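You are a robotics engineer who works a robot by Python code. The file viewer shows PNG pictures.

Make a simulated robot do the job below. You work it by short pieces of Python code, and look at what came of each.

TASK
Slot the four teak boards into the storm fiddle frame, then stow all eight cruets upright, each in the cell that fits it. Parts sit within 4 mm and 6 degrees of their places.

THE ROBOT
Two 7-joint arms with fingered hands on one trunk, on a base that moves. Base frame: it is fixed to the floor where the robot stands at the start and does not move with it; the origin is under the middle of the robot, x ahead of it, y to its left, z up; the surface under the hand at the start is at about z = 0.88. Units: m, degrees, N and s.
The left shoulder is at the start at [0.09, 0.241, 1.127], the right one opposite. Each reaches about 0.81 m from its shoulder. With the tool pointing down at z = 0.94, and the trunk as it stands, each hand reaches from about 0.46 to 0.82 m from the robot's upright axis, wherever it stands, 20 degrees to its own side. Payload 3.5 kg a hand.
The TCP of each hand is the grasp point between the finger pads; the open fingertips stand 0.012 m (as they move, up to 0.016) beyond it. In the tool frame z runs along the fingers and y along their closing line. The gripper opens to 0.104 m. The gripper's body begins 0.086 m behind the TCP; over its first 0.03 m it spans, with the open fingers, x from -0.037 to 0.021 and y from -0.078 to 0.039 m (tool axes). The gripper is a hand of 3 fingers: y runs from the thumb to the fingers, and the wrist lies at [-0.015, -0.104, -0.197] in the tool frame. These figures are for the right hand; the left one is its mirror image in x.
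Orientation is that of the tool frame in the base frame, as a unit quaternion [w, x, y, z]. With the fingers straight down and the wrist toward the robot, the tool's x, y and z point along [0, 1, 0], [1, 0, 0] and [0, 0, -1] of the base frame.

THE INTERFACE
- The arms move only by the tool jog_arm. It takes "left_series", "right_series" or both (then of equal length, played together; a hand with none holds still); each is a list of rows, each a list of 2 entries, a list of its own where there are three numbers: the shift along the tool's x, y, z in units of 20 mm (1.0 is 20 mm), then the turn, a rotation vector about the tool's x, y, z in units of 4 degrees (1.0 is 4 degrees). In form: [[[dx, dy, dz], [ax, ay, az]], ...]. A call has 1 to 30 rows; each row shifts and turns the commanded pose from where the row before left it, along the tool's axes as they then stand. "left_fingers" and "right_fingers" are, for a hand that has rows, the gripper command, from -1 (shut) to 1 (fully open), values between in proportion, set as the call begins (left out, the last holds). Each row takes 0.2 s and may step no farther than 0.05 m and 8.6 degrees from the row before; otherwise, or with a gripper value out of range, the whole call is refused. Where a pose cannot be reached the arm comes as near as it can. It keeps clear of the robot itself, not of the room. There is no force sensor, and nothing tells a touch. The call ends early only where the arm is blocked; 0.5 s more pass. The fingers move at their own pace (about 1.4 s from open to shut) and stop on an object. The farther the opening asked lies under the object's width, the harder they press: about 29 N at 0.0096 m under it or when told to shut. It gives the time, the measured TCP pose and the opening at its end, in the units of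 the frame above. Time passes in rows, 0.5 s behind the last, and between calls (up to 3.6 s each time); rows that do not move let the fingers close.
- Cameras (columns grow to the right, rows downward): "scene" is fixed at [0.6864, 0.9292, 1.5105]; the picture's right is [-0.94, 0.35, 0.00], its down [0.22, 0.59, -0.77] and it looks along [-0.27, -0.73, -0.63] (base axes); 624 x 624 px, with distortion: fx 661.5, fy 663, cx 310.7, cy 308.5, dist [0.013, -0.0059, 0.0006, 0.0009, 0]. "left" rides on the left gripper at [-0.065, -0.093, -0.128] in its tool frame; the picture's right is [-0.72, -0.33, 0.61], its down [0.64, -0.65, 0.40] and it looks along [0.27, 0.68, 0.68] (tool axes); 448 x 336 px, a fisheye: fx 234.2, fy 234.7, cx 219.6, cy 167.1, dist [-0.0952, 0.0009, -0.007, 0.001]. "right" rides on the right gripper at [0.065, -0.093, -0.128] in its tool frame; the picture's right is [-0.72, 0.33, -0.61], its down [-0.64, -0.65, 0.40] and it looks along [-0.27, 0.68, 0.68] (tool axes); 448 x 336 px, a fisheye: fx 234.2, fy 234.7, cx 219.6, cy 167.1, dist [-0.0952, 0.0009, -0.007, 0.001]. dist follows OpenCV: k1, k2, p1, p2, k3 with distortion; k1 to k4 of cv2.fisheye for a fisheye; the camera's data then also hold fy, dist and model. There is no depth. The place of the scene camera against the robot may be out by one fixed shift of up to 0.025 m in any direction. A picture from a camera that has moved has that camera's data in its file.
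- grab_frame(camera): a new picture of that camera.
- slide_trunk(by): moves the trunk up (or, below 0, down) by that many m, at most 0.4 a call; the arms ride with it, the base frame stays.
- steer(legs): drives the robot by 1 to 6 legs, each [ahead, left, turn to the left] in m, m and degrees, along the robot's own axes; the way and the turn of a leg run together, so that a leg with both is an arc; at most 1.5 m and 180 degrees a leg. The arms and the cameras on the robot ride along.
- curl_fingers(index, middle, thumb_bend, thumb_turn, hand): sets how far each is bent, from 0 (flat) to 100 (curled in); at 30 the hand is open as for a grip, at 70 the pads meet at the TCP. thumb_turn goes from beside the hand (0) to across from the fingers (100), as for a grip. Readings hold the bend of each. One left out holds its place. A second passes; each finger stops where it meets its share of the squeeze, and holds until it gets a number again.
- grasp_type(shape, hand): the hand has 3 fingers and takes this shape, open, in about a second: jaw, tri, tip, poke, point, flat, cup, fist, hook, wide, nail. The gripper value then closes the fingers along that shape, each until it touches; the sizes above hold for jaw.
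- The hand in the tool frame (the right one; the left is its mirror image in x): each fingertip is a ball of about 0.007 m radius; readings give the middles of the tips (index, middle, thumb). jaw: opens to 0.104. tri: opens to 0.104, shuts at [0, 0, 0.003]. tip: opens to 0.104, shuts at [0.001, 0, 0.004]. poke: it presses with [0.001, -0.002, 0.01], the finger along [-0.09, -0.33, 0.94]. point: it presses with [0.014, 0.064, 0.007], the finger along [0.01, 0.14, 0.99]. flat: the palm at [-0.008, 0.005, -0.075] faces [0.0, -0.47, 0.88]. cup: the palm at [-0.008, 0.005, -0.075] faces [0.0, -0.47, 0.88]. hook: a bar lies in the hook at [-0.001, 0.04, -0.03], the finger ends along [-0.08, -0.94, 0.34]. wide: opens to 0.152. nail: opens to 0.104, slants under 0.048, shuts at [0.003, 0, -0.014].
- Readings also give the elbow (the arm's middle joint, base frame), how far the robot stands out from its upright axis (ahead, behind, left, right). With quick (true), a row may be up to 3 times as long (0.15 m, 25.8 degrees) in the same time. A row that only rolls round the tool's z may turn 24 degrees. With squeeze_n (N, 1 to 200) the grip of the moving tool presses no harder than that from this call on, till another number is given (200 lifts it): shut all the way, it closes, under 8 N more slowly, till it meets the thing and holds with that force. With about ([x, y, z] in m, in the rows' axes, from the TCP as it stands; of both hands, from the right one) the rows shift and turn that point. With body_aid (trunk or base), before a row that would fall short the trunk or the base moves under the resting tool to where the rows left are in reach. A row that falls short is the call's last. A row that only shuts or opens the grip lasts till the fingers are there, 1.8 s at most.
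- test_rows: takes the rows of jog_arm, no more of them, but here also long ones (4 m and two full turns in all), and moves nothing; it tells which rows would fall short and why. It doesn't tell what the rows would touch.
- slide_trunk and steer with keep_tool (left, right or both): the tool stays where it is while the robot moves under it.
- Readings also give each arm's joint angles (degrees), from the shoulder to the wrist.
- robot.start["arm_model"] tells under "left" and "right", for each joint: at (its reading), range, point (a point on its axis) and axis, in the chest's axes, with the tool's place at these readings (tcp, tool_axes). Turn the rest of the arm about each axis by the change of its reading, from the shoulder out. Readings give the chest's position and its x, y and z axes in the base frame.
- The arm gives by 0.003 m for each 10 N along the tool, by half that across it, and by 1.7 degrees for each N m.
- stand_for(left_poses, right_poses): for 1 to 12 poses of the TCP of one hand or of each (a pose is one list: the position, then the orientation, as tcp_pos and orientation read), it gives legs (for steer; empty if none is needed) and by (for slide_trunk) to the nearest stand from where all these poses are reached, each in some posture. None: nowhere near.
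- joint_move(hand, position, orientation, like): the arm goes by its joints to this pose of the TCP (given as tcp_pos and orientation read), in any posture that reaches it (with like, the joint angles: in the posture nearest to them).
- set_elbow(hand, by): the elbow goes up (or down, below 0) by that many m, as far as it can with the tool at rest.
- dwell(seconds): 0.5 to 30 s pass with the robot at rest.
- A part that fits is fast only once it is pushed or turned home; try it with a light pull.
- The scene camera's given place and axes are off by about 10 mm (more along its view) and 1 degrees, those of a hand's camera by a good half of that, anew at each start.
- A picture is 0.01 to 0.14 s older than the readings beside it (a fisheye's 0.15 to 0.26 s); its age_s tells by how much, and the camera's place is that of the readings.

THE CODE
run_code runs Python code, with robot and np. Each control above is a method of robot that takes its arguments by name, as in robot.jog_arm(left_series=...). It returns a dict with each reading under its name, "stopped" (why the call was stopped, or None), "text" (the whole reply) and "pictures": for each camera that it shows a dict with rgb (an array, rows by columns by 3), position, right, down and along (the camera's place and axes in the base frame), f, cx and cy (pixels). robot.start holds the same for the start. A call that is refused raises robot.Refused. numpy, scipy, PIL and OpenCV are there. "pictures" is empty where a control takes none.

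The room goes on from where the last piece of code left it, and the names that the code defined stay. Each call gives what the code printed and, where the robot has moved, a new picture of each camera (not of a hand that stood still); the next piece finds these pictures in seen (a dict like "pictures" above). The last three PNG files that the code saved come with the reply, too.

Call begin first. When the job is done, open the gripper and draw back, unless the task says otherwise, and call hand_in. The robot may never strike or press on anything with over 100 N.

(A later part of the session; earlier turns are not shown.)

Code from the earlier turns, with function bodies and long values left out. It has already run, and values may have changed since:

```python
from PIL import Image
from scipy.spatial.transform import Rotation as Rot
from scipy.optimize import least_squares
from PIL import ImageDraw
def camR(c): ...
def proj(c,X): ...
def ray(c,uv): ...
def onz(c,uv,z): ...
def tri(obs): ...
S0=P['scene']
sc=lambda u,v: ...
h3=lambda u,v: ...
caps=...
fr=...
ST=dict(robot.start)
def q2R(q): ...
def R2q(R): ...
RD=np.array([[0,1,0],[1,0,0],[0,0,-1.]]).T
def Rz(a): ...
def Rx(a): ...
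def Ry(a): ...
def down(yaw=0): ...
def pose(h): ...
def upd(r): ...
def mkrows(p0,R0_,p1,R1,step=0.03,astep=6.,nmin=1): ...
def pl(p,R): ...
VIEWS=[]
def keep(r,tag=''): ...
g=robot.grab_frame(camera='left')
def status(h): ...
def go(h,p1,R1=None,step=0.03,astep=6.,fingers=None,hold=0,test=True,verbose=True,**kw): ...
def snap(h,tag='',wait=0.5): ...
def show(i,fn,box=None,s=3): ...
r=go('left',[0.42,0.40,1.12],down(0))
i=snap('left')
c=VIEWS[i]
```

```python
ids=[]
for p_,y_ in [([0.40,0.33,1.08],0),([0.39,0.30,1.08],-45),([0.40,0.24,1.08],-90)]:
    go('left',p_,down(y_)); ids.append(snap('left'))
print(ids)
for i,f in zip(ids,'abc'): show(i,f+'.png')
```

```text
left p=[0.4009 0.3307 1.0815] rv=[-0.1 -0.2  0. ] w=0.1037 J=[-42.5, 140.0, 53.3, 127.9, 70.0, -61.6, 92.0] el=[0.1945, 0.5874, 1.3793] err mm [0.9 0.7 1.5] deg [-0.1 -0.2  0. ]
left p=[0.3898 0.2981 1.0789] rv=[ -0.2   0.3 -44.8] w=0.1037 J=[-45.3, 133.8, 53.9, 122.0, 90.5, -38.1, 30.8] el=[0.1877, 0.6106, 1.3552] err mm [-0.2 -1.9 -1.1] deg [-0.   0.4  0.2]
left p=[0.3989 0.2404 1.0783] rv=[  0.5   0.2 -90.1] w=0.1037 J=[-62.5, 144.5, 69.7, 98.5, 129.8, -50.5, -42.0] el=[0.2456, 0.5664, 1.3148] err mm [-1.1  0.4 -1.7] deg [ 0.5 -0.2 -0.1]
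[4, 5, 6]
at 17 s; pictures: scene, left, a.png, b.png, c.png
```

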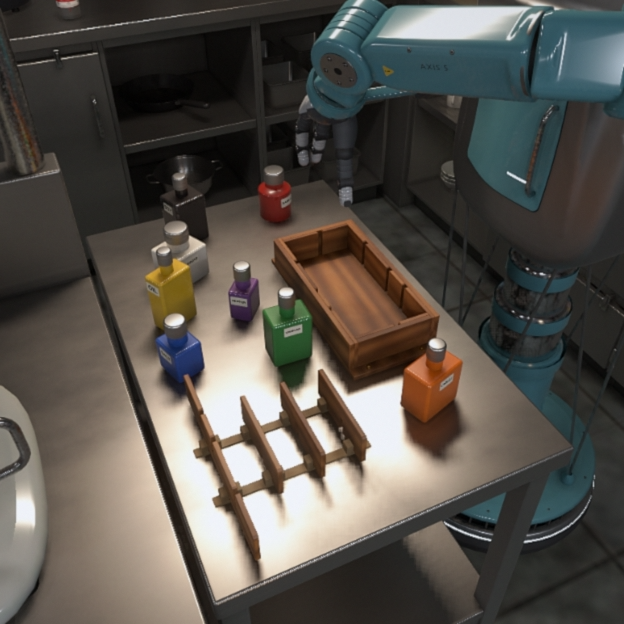

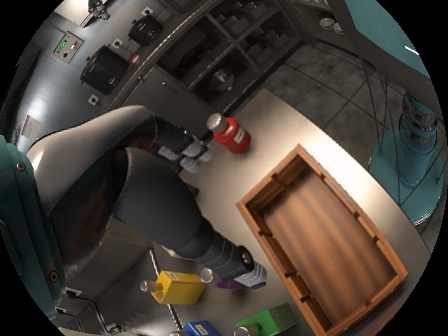

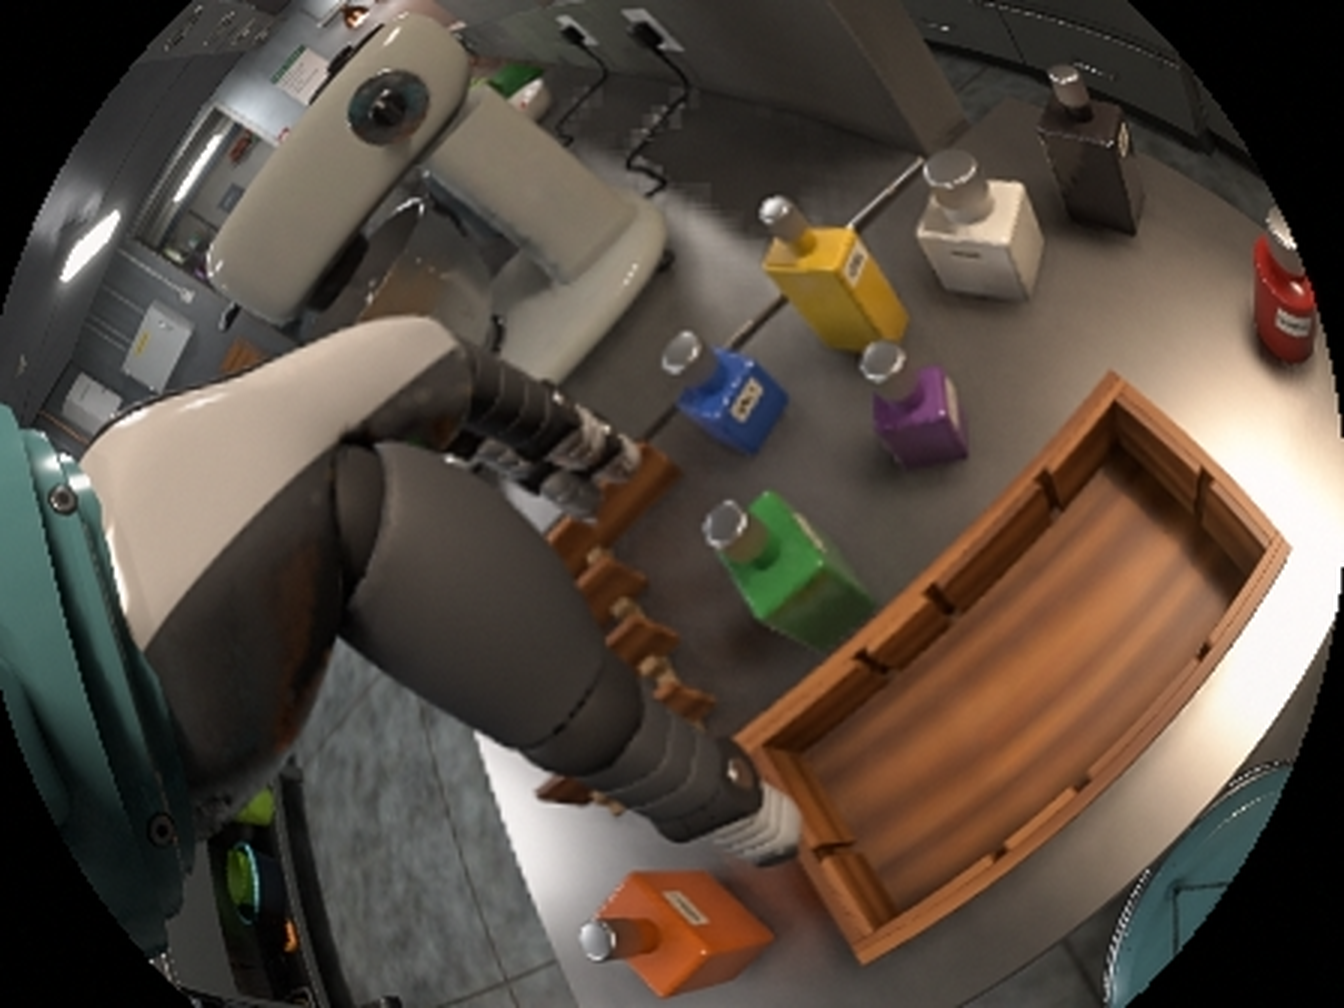

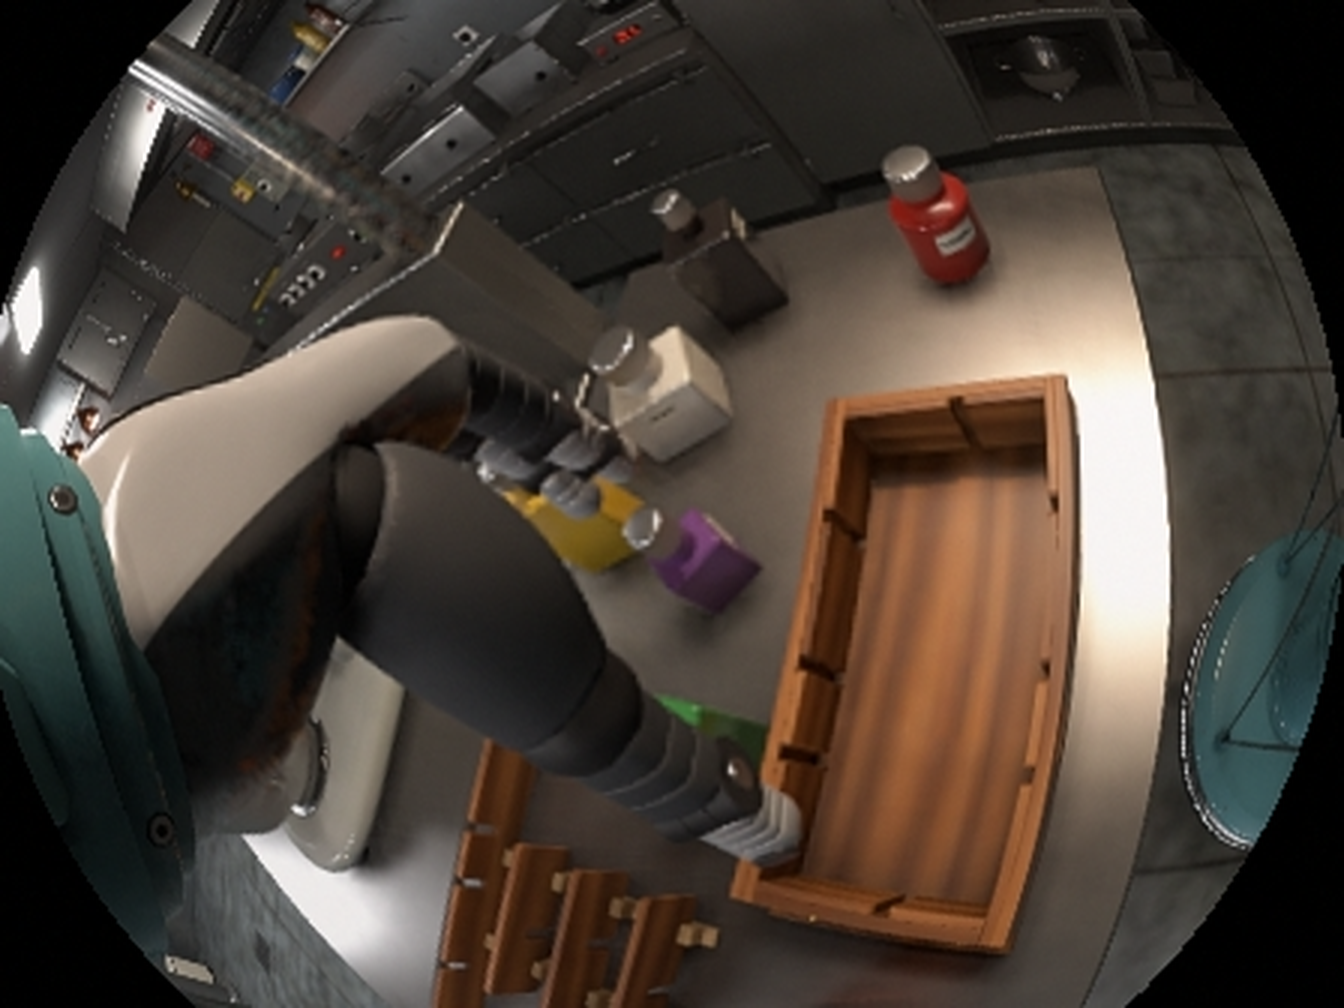

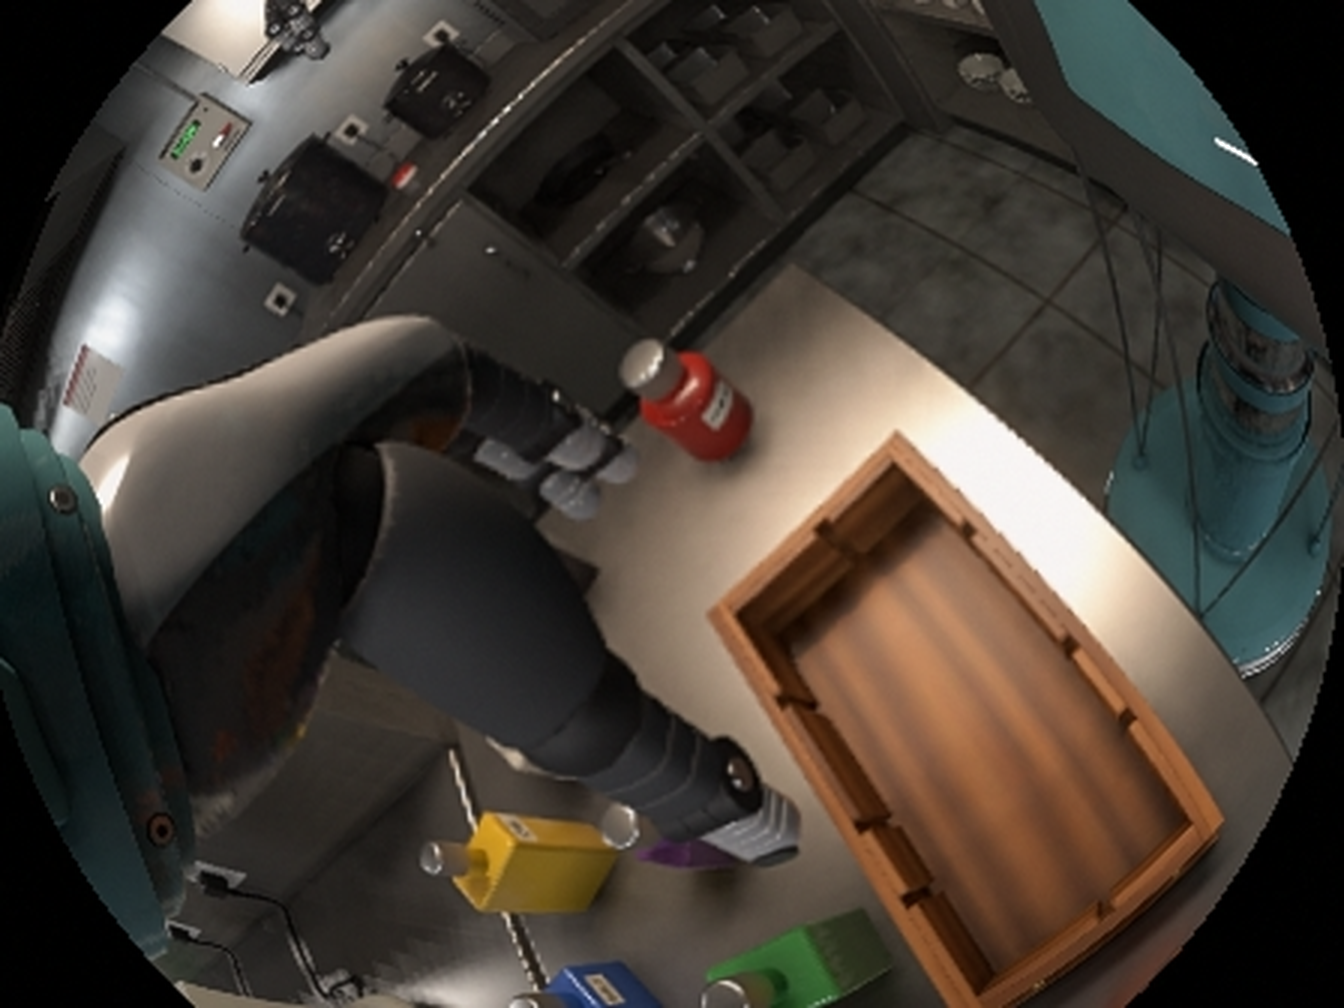

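```python
ids=[]
for p_,y_ in [([0.56,0.42,1.08],-90),([0.57,0.52,1.06],-45),([0.52,0.54,1.04],0)]:
    go('left',p_,down(y_)); ids.append(snap('left'))
print(ids)
for i,f in zip(ids,'abc'): show(i,f+'.png')
```

```text
NOT GOING: left hand would fall short: row 7, 8, 9 (row 7: joint 1, 2 at its end (1 is at the shoulder); short by 0.024 m and 0.0 degrees; the last pose is in reach with the trunk moved by -0.05 m; with body_aid the robot looks for a place from which the rows are in reach)
left fingertips at the last pose, as now bent (base frame): [[0.556, 0.361, 1.077], [0.573, 0.359, 1.076], [0.562, 0.478, 1.078]]
Traceback (most recent call last):
  File "code8", line 4, in <module>
    go('left',p_,down(y_)); ids.append(snap('left'))
    ~~^^^^^^^^^^^^^^^^^^^^
  File "code6", line 12, in go
    print('NOT GOING:',t); raise RuntimeError('reach')
                           ^^^^^^^^^^^^^^^^^^^^^^^^^^^
RuntimeError: reach
at 17 s; pictures: scene
```

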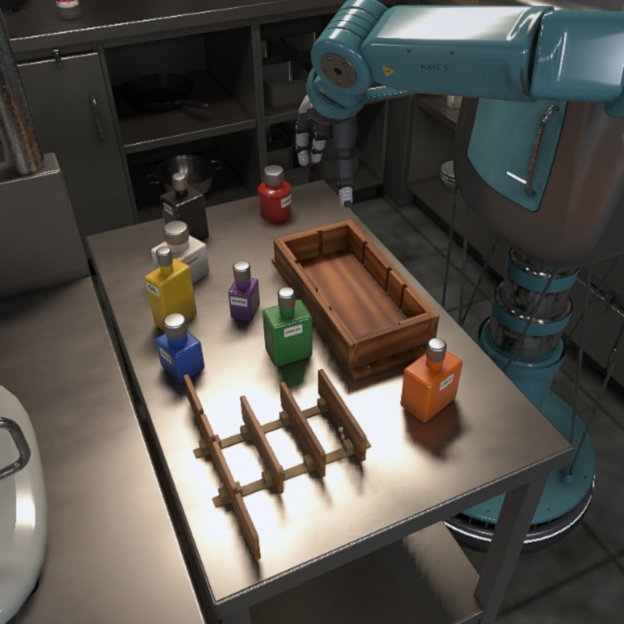

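```python
AM=robot.start['arm_model']
def fk(h,J,chest=None):
    m=AM[h]; T=np.eye(4); pts=[]
    for i in range(7):
        a=np.array(m['axis'][i]);a=a/np.linalg.norm(a);p=np.array(m['point'][i])
        pts.append((T@np.r_[p,1])[:3])
        Ri=Rot.from_rotvec(a*np.radians(J[i]-m['at'][i])).as_matrix()
        Ti=np.eye(4);Ti[:3,:3]=Ri;Ti[:3,3]=p-Ri@p;T=T@Ti
    p=(T@np.r_[m['tcp'],1])[:3];R=T[:3,:3]@np.array(m['tool_axes']).T
    cp,cR=chest if chest else (np.array(ST['chest position']),np.array(ST['chest axes']).T)
    return cp+cR@p,cR@R,cp+np.array(pts)@cR.T
print(fk('left',ST['left_joint angles'])[:2],pose('left'))
def ik(h,p,R,J0,w=1e-4,chest=None):
    rg=np.array(AM[h]['range'])
    def f(J):
        pp,RR,_=fk(h,J,chest)
        return np.r_[(pp-p)*10,Rot.from_matrix(RR@R.T).as_rotvec(),w*(J-J0)]
    J0=np.clip(np.array(J0,float),rg[:,0]+1,rg[:,1]-1)
    s=least_squares(f,J0,bounds=(rg[:,0],rg[:,1]))
    return s.x,np.linalg.norm(s.fun[:6])
for p_,y_ in [([0.40,0.45,1.2],0),([0.56,0.42,1.08],-90),([0.62,0.45,0.94],0),([0.375,0.265,0.95],0),([0.375,0.265,0.95],-90),([0.375,0.265,0.95],90),([0.52,0.45,0.95],0),([0.55,0.03,1.0],-60)]:
    for J0 in ([90,40,-70,100,90,-70,40],[30,60,0,100,90,-70,40]):
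        J,e=ik('left',np.array(p_),down(y_),J0); print(p_,y_,J.round(0),round(e,4),fk('left',J)[2][3])
```

```text
(array([0.3994, 0.2403, 1.0796]), array([[ 1.    ,  0.0013,  0.0028],
       [ 0.0012, -1.    ,  0.0076],
       [ 0.0027, -0.0076, -1.    ]])) (array([0.3989, 0.2405, 1.0786]), array([[ 1.   ,  0.   ,  0.004],
       [-0.   , -1.   ,  0.006],
       [ 0.004, -0.006, -1.   ]]))
[0.4, 0.45, 1.2] 0 [105.  64. -66. 119.  79. -95.  53.] 0.0 [0.1539 0.6686 1.2673]
[0.4, 0.45, 1.2] 0 [  79.   50.  -30.  119.   66. -115.   46.] 0.0001 [0.2025 0.6322 1.1929]
[0.56, 0.42, 1.08] -90 [ 98.  16. -62.  12. 100. -98. -90.] 0.0233 [0.2958 0.4702 1.2547]
[0.56, 0.42, 1.08] -90 [  96.   14.  -31.   12.   69. -102.  -91.] 0.0233 [0.2959 0.4699 1.2542]
[0.62, 0.45, 0.94] 0 [ 83.  36. -83.  62.  61. -51.  34.] 0.0 [0.2554 0.5622 1.1726]
[0.62, 0.45, 0.94] 0 [ 64.  27. -41.  62.  37. -66.  19.] 0.0001 [0.2458 0.5306 1.1011]
[0.375, 0.265, 0.95] 0 [ 75.  35. -85. 127.  34. -94.  88.] 0.0001 [0.2461 0.5587 1.1354]
[0.375, 0.265, 0.95] 0 [  45.   25.  -54.  127.   17. -107.   61.] 0.0001 [0.1902 0.5163 1.0203]
[0.375, 0.265, 0.95] -90 [ 72.  42. -74. 104.  93. -62. -36.] 0.0001 [0.2228 0.5936 1.1388]
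[0.375, 0.265, 0.95] -90 [ 49.  31. -41. 104.  77. -85. -38.] 0.0001 [0.1987 0.548  1.0484]
[0.375, 0.265, 0.95] 90 [  93.    9. -101.   91.   82. -115.  172.] 0.0151 [0.3012 0.4279 1.2059]
[0.375, 0.265, 0.95] 90 [  93.    9. -101.   91.   82. -115.  172.] 0.0151 [0.3012 0.4279 1.2059]
[0.52, 0.45, 0.95] 0 [ 77.  53. -80.  97.  50. -61.  51.] 0.0001 [0.1939 0.6347 1.1696]
[0.52, 0.45, 0.95] 0 [ 49.  40. -36.  97.  36. -78.  32.] 0.0001 [0.1792 0.5927 1.0685]
[0.55, 0.03, 1.0] -60 [ 91. -23. -75.  13.  90. -55. -31.] 0.0089 [0.2659 0.2668 1.212 ]
[0.55, 0.03, 1.0] -60 [ 89. -23. -61.  14.  75. -57. -30.] 0.0094 [0.267  0.2692 1.2094]
at 17 s; pictures: none, as the robot has not moved
```

```python
go('left',[0.38,0.50,1.2],down(0))
J,e=ik('left',np.array([0.40,0.50,1.2]),down(0),[85,60,-45,115,75,-100,45]);print(J,e)
r=upd(robot.joint_move(hand='left',position=[0.40,0.50,1.2],orientation=R2q(down(0)),like=[float(x) for x in J]));print(r['stopped'],status('left'),ST['chest position'])
```

```text
left p=[0.3819 0.4991 1.1996] rv=[-0.4  0.2 -0.3] w=0.1037 J=[-9.4, 112.8, 38.4, 119.5, 94.7, -69.1, 44.9] el=[0.0581, 0.6826, 1.3499] err mm [ 1.9 -0.9 -0.4] deg [-0.4  0.2 -0.3]
[  86.3668   65.7392  -42.5194  116.3366   75.6211 -100.4889   41.6392] 3.933222025951245e-06
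None left p=[0.3999 0.5001 1.2007] rv=[-0.4 -0.1  0.2] w=0.1037 J=[86.5, 65.1, -41.5, 115.8, 75.8, -101.6, 41.7] el=[0.1461, 0.6773, 1.225] [-0.0194, 0.1706, 1.2299]
at 24 s; pictures: scene, left
```

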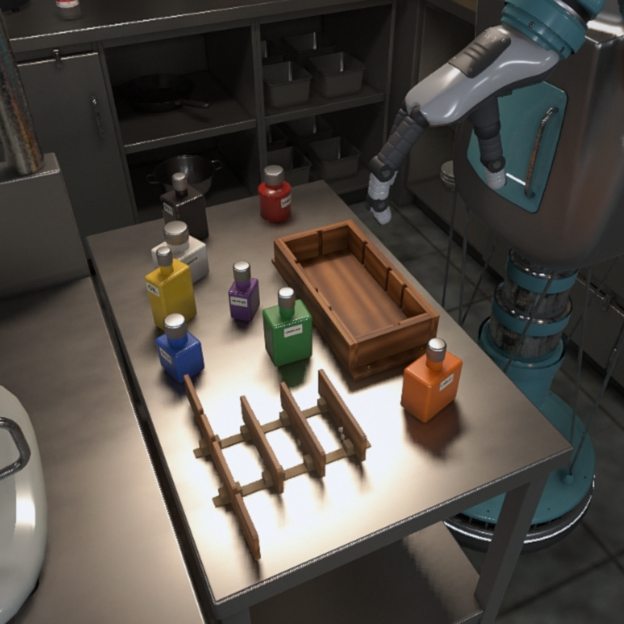

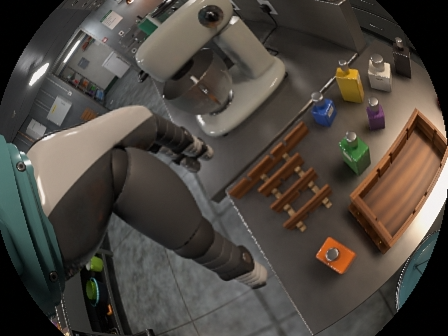

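```python
ids=[]
for p_,y_ in [([0.50,0.55,1.05],0),([0.57,0.52,1.06],-45),([0.52,0.45,1.07],45)]:
    go('left',p_,down(y_)); ids.append(snap('left'))
print(ids)
for i,f in zip(ids,'abc'): show(i,f+'.png')
```

```text
left p=[0.4989 0.5499 1.0496] rv=[ 0.3  0.2 -0.4] w=0.1037 J=[68.6, 63.3, -49.7, 97.8, 62.3, -73.9, 28.3] el=[0.1462, 0.6716, 1.1742] err mm [-1.1 -0.1 -0.4] deg [ 0.3  0.2 -0.4]
left p=[0.5701 0.5228 1.0609] rv=[ -0.2   0.  -44.6] w=0.1037 J=[81.4, 41.6, -47.7, 53.4, 84.8, -79.5, -40.1] el=[0.2372, 0.5944, 1.1855] err mm [0.1 2.8 0.9] deg [-0.1  0.1  0.4]
left p=[0.5203 0.4483 1.0678] rv=[-0.2 -0.4 44.5] w=0.1037 J=[79.9, 37.6, -59.5, 94.9, 38.0, -109.8, 81.8] el=[0.2488, 0.574, 1.1696] err mm [ 0.3 -1.7 -2.2] deg [-0.1 -0.5 -0.5]
[7, 8, 9]
at 33 s; pictures: scene, left, a.png, b.png, c.png
```

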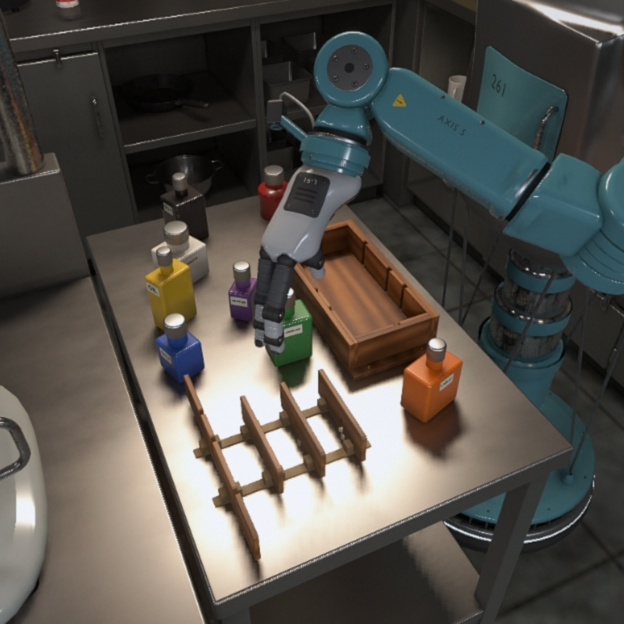

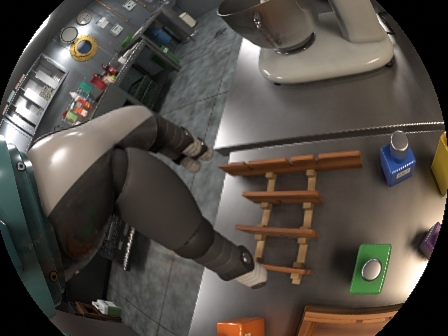

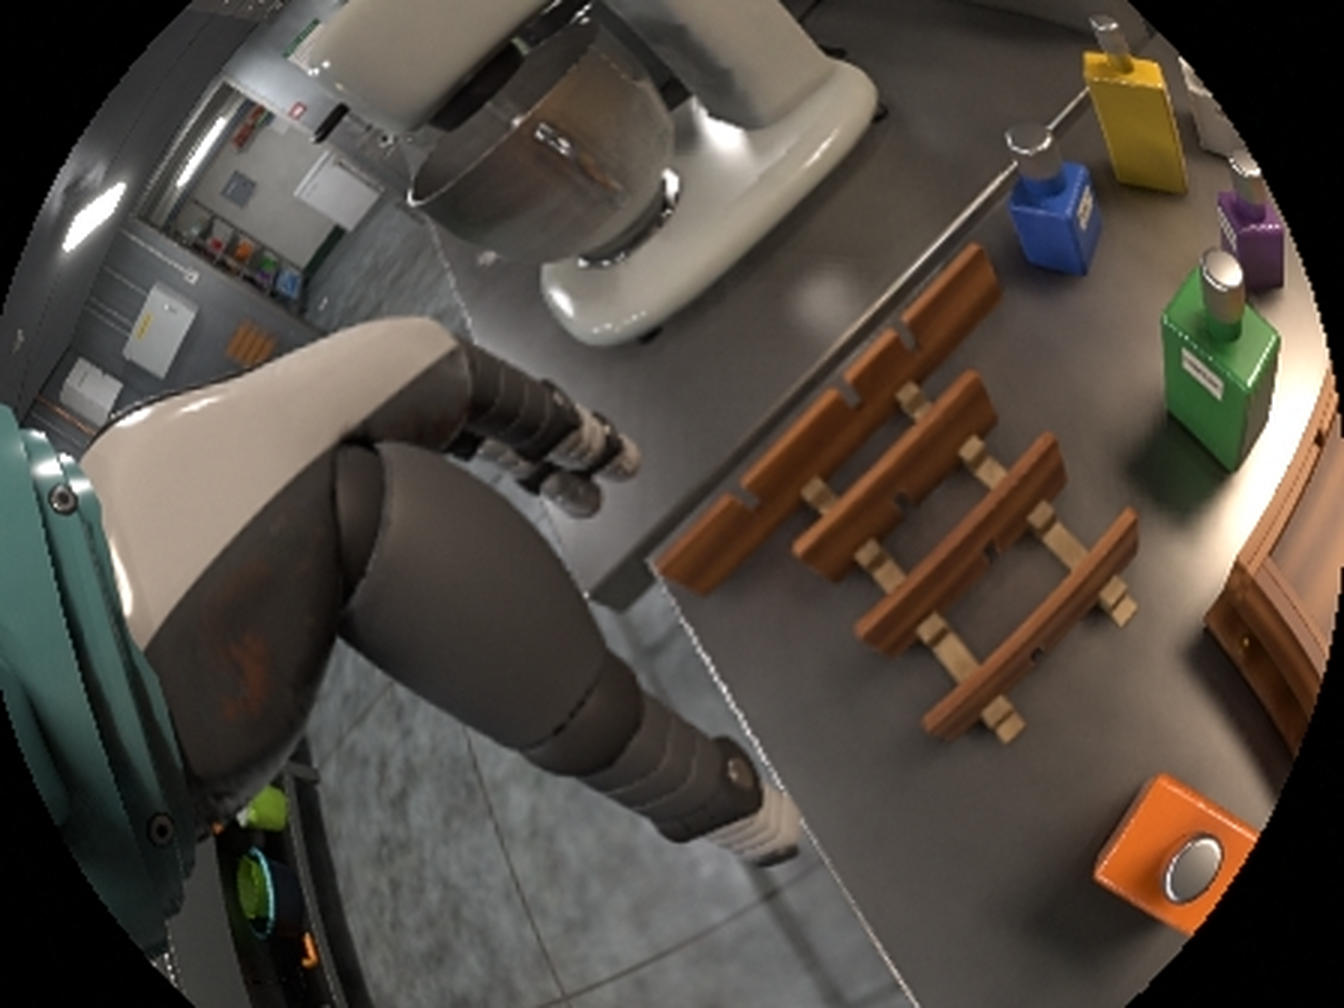

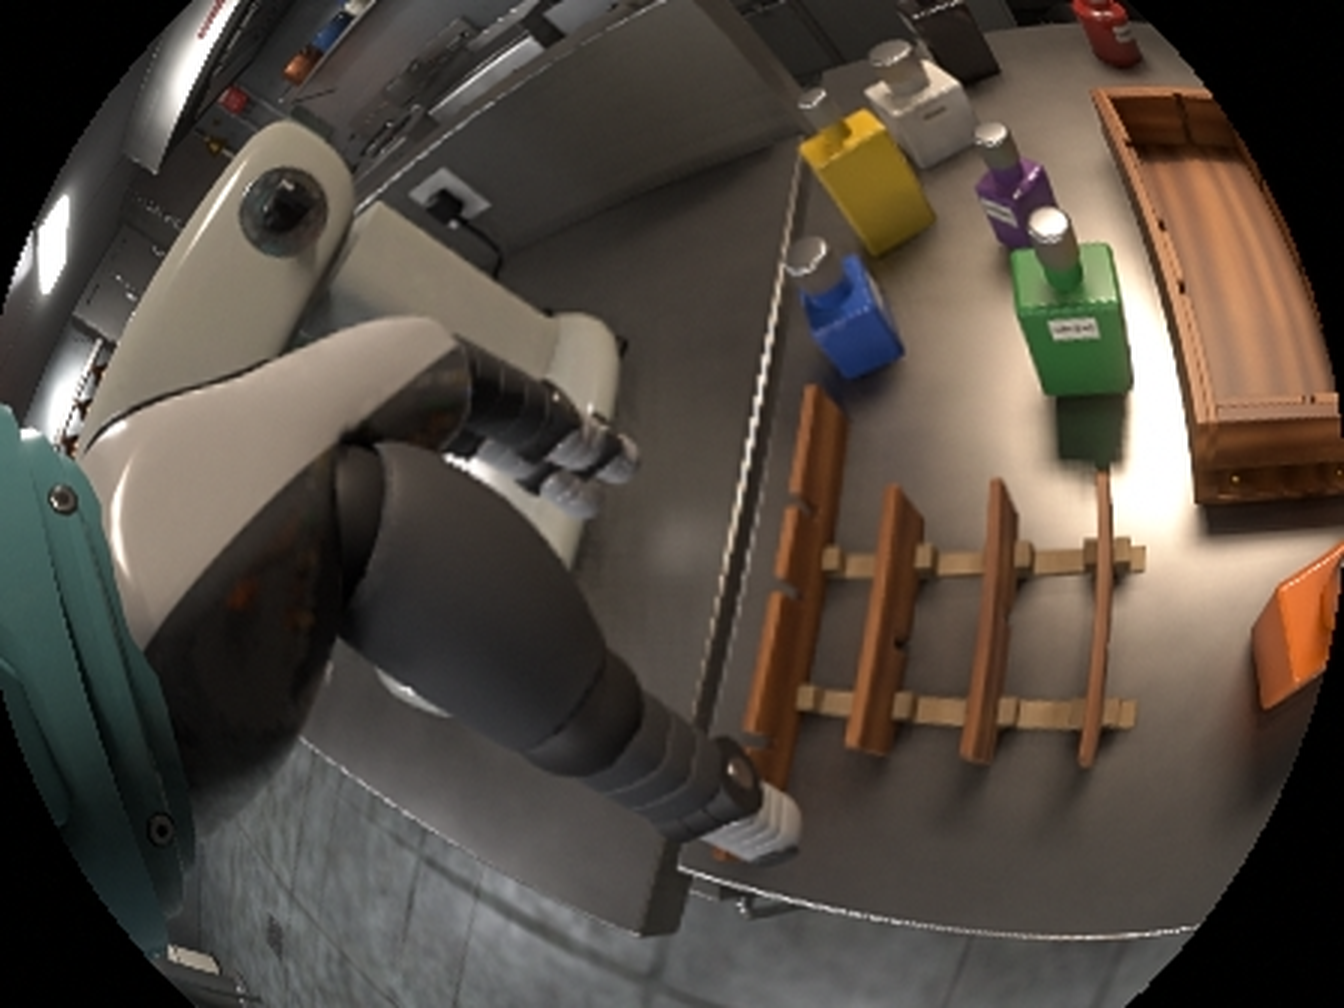

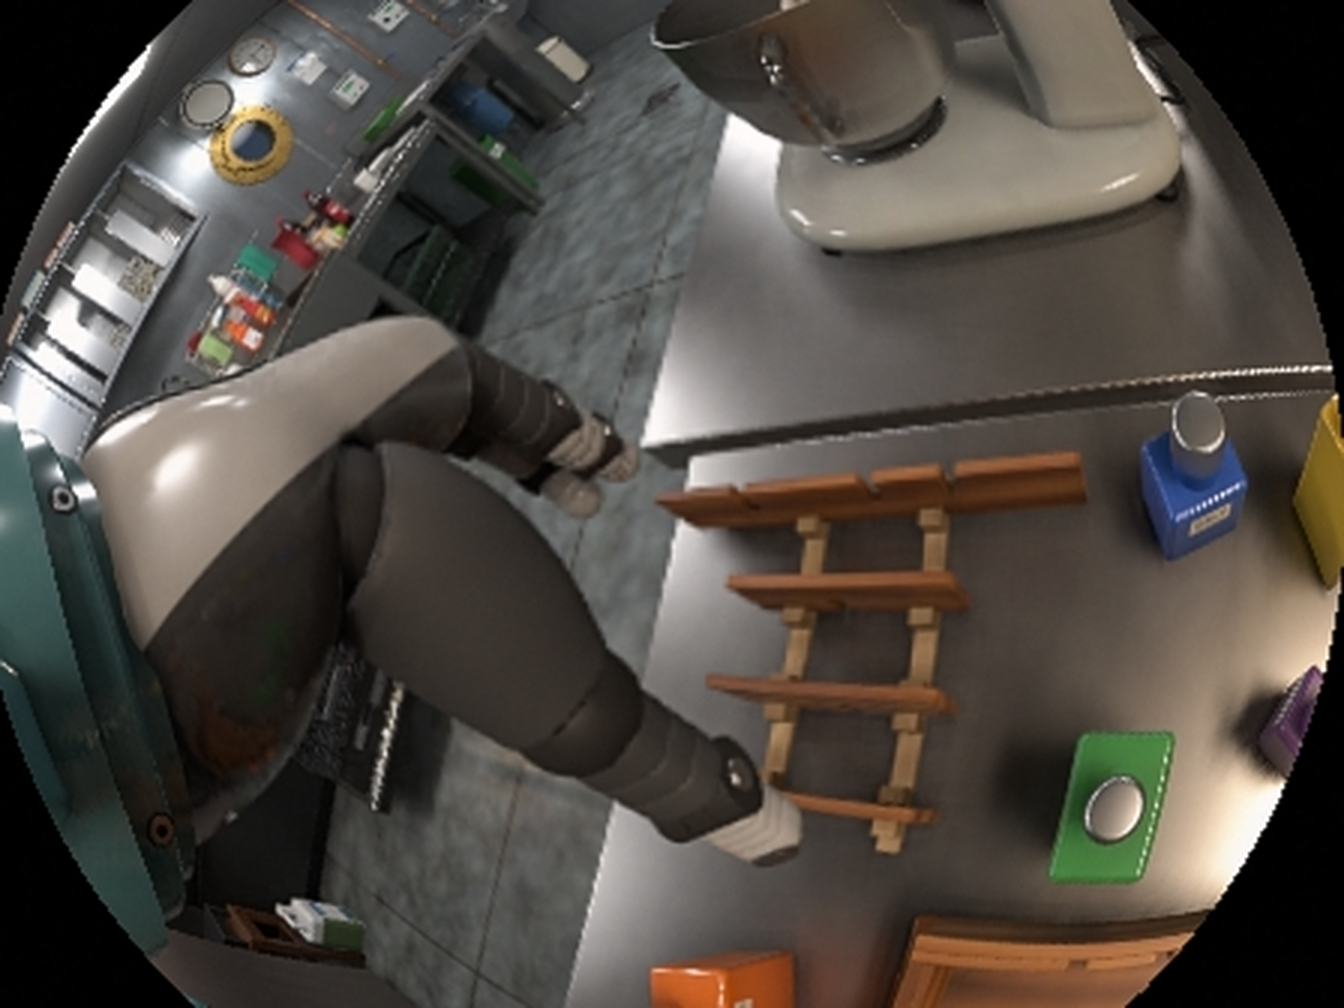

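```python
OBS={}
def add(v,d,f=h3):
    for k,uv in d.items(): OBS[(v,k)]=np.array(f(*uv))
add(0,{k:v[0] for k,v in caps.items()},sc); add(0,{k:v[0] for k,v in fr.items()},sc)
add(2,{k:v[1] for k,v in caps.items() if k!='red'}); add(2,{k:v[1] for k,v in fr.items()})
add(1,{k:v[2] for k,v in caps.items() if v[2]}); add(1,{k:v[2] for k,v in fr.items() if v[2]})
add(3,dict(black=(1149,93),white=(1059,167),yellow=(912,194),blue=(817,324),purple=(1025,336),green=(904,482),orange=(786,914),farR=(1209,353),farL=(900,699),nearL=(1036,902)))
add(4,dict(black=(1064,75),white=(949,168),yellow=(775,209),blue=(681,353),purple=(882,361),green=(725,524),orange=(597,941),farR=(1114,371),nearR=(1291,548),nearL=(863,964)))
add(5,dict(red=(906,163),black=(667,203),white=(612,349),purple=(643,528),farR=(829,401),nearR=(1066,376),nearL=(1006,952),farL=(731,897)))
add(6,dict(red=(642,364),yellow=(432,858),purple=(620,826),farR=(709,614),nearR=(897,430),nearL=(1224,822)))
add(7,dict(yellow=(1103,22),blue=(1029,139),purple=(1243,163),green=(1221,271),orange=(1194,868)))
add(8,dict(white=(891,53),yellow=(813,98),blue=(806,255),purple=(991,134),green=(1049,224),farR=(1092,90)))
add(9,dict(blue=(1198,420),green=(1114,808)))
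HE0={}
for h in('left','right'):
    vs=[c for c in VIEWS if c['name']==h]
    HE0[h]=(np.mean([c['tR'].T@(c['position']-c['tp']) for c in vs],0),Rot.from_matrix([c['tR'].T@camR(c) for c in vs]).mean().as_matrix())
    print(h,HE0[h][0],np.std([c['tR'].T@(c['position']-c['tp']) for c in vs],0),np.degrees(np.std([Rot.from_matrix(c['tR'].T@camR(c)@HE0[h][1].T).as_rotvec() for c in vs],0)))
CAL={'left':np.zeros(6),'right':np.zeros(6),'scene':np.zeros(6)}
def cam(i,cal=None,dv=None):
    c=VIEWS[i] if isinstance(i,(int,np.integer)) else i
    cal=CAL[c['name']] if cal is None else cal
    dv=c.get('dv',np.zeros(6)) if dv is None else dv
    R=camR(c);p=np.array(c['position'])
    p=p+R@cal[:3]+dv[:3];R=Rot.from_rotvec(dv[3:]).as_matrix()@R@Rot.from_rotvec(cal[3:]).as_matrix()
    d=dict(c);d.update(position=p,right=R[:,0],down=R[:,1],along=R[:,2]);return d
def BA(sp=0.0005,sr=0.1):
    names=sorted({k for _,k in OBS}); vs=sorted({v for v,_ in OBS})
    X0=np.array([tri([(cam(v),OBS[(v,k)]) for v in vs if (v,k) in OBS])[0] for k in names])
    cn=['left','right','scene']
    def un(x): return x[:18].reshape(3,6),x[18:18+6*len(vs)].reshape(-1,6),x[18+6*len(vs):].reshape(-1,3)
    def f(x):
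        cal,dv,X=un(x);res=[]
        for j,v in enumerate(vs):
            c=cam(v,cal[cn.index(VIEWS[v]['name'])],dv[j])
            ks=[k for k in names if (v,k) in OBS]
            res.append(((proj(c,X[[names.index(k) for k in ks]])-np.array([OBS[(v,k)] for k in ks]))/0.5).ravel())
        res.append((cal/np.array([[.006]*3+[.012]*3]*2+[[.02]*3+[.02]*3])).ravel())
        res.append((dv/np.array([[sp]*3+[np.radians(sr)]*3 if VIEWS[v]['name']!='scene' else [1e-5]*6 for v in vs])).ravel())
        return np.concatenate(res)
    s=least_squares(f,np.r_[np.concatenate([CAL[k] for k in cn]),np.zeros(6*len(vs)),X0.ravel()],loss='soft_l1',x_scale=1e-3)
    cal,dv,X=un(s.x)
    sd=np.sqrt(np.diag(np.linalg.inv(s.jac.T@s.jac)))
    for j,k in enumerate(cn): CAL[k]=cal[j].copy(); print(k,cal[j,:3]*1000,np.degrees(cal[j,3:]),'sd',sd[6*j:6*j+3]*1000,np.degrees(sd[6*j+3:6*j+6]))
    for j,v in enumerate(vs):
        VIEWS[v]['dv']=dv[j].copy()
        ks=[k for k in names if (v,k) in OBS]
        e=proj(cam(v),X[[names.index(k) for k in ks]])-np.array([OBS[(v,k)] for k in ks])
        print(v,(dv[j,:3]*1000).round(1),np.degrees(dv[j,3:]).round(2),'rms',np.sqrt((e**2).mean()).round(2),[(k,x.round(1)) for k,x in zip(ks,e) if np.linalg.norm(x)>1.2])
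    return dict(zip(names,X))
PT=BA()
for k,v in PT.items(): print(k,v)
```

```text
left [-0.064  -0.092  -0.1284] [0.0008 0.0008 0.0006] [0.0699 0.0967 0.0845]
right [ 0.0643 -0.0926 -0.127 ] [0. 0. 0.] [0. 0. 0.]
left [ 1.7516  5.8346 -1.126 ] [-0.094   0.448   0.4458] sd [3.0464 2.2101 3.3439] [0.1946 0.1741 0.166 ]
right [ 1.7068  0.3704 -3.7312] [0.2666 0.1042 0.148 ] sd [3.8691 3.5549 3.8953] [0.4273 0.4269 0.2878]
scene [-1.4973  9.6886 -1.4173] [-1.6629  0.5279  0.378 ] sd [4.756  5.2991 4.0818] [0.258  0.3145 0.2559]
0 [ 0.  0. -0.] [ 0. -0. -0.] rms 0.51 [('farL', array([-2.3, -0.3]))]
1 [-0. -0.  0.] [ 0.   -0.01  0.  ] rms 0.32 []
2 [0.2 0.3 0.3] [ 0.04 -0.17  0.  ] rms 0.49 [('blue', array([1.1, 0.4])), ('nearL', array([-0.4,  1.3]))]
3 [ 0.1  0.1 -0.4] [0.02 0.   0.07] rms 0.29 []
4 [-0.  -0.9  0.2] [-0.11  0.   -0.08] rms 0.23 []
5 [ 0.4 -0.2 -0.3] [-0.02 -0.01  0.02] rms 0.58 [('nearL', array([-1.4, -1.5]))]
6 [-0.2  0.2  0.1] [ 0.04  0.01 -0.02] rms 0.35 []
7 [-0.2 -0.4  0.3] [-0.06  0.02 -0.04] rms 0.43 []
8 [ 0.2  0.2 -0.2] [ 0.08 -0.01  0.05] rms 0.17 []
9 [-0.2  0.1 -0.1] [ 0.01  0.04 -0.01] rms 0.16 []
black [0.5556 0.0212 0.991 ]
blue [0.6298 0.3095 0.96  ]
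farL [0.4313 0.3984 0.9286]
farR [0.4473 0.1475 0.9284]
green [0.4919 0.334  0.982 ]
nearL [0.3011 0.3899 0.9299]
nearR [0.3183 0.1391 0.9282]
orange [0.3594 0.477  0.9773]
purple [0.5213 0.233  0.9596]
red [0.3994 0.0032 0.961 ]
white [0.5864 0.1182 0.9659]
yellow [0.6185 0.214  0.9973]
at 33 s; pictures: none, as the robot has not moved
```

```python
ids=[]
for p_,R_ in [([0.42,0.33,1.09],Ry(-25)@down(-20)),([0.40,0.30,1.09],Ry(25)@down(-20)),([0.42,0.30,1.09],Rx(-35)@down(-20))]:
    try:
        go('left',p_,R_); ids.append(snap('left'))
    except RuntimeError: pass
print(ids)
def showpts(i,fn,pts,s=3,box=None):
    c=cam(i);im=Image.fromarray(c['rgb']);x0=y0=0
    if box: im=im.crop(box);x0,y0=box[:2]
    im=im.resize((im.width*s,im.height*s),Image.LANCZOS);d=ImageDraw.Draw(im)
    for k,X in pts.items():
        u,v=(proj(c,X)[0]-[x0,y0]+.5)*s-.5
        d.ellipse([u-2,v-2,u+2,v+2],fill=(0,255,255));d.text((u+5,v+3),f'{k} {u:.0f},{v:.0f}',fill=(0,255,255))
    im.save(fn)
for i,f in zip(ids,'abc'): showpts(i,f+'.png',PT)
```

```text
left p=[0.4205 0.3288 1.0918] rv=[  4.3 -24.5 -19.4] w=0.1037 J=[73.3, 54.9, -63.5, 139.9, 31.4, -78.8, 56.8] el=[0.1851, 0.6427, 1.1653] err mm [ 0.5 -1.2  1.8] deg [-0.   0.2  0.2]
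left p=[0.3997 0.3014 1.0898] rv=[ -4.3  24.6 -19.7] w=0.1037 J=[86.3, 35.6, -61.1, 101.7, 82.5, -98.9, 44.8] el=[0.2599, 0.5643, 1.1938] err mm [-0.3  1.4 -0.2] deg [ 0.1 -0.1 -0. ]
left p=[0.4214 0.3007 1.0909] rv=[-34.4  -5.8 -19.4] w=0.1037 J=[59.7, 58.3, -46.3, 122.2, 72.4, -52.2, 48.1] el=[0.1521, 0.6557, 1.137] err mm [1.4 0.7 0.9] deg [ 0.3  0.2 -0.1]
[10, 11, 12]
at 42 s; pictures: scene, left, a.png, b.png, c.png
```

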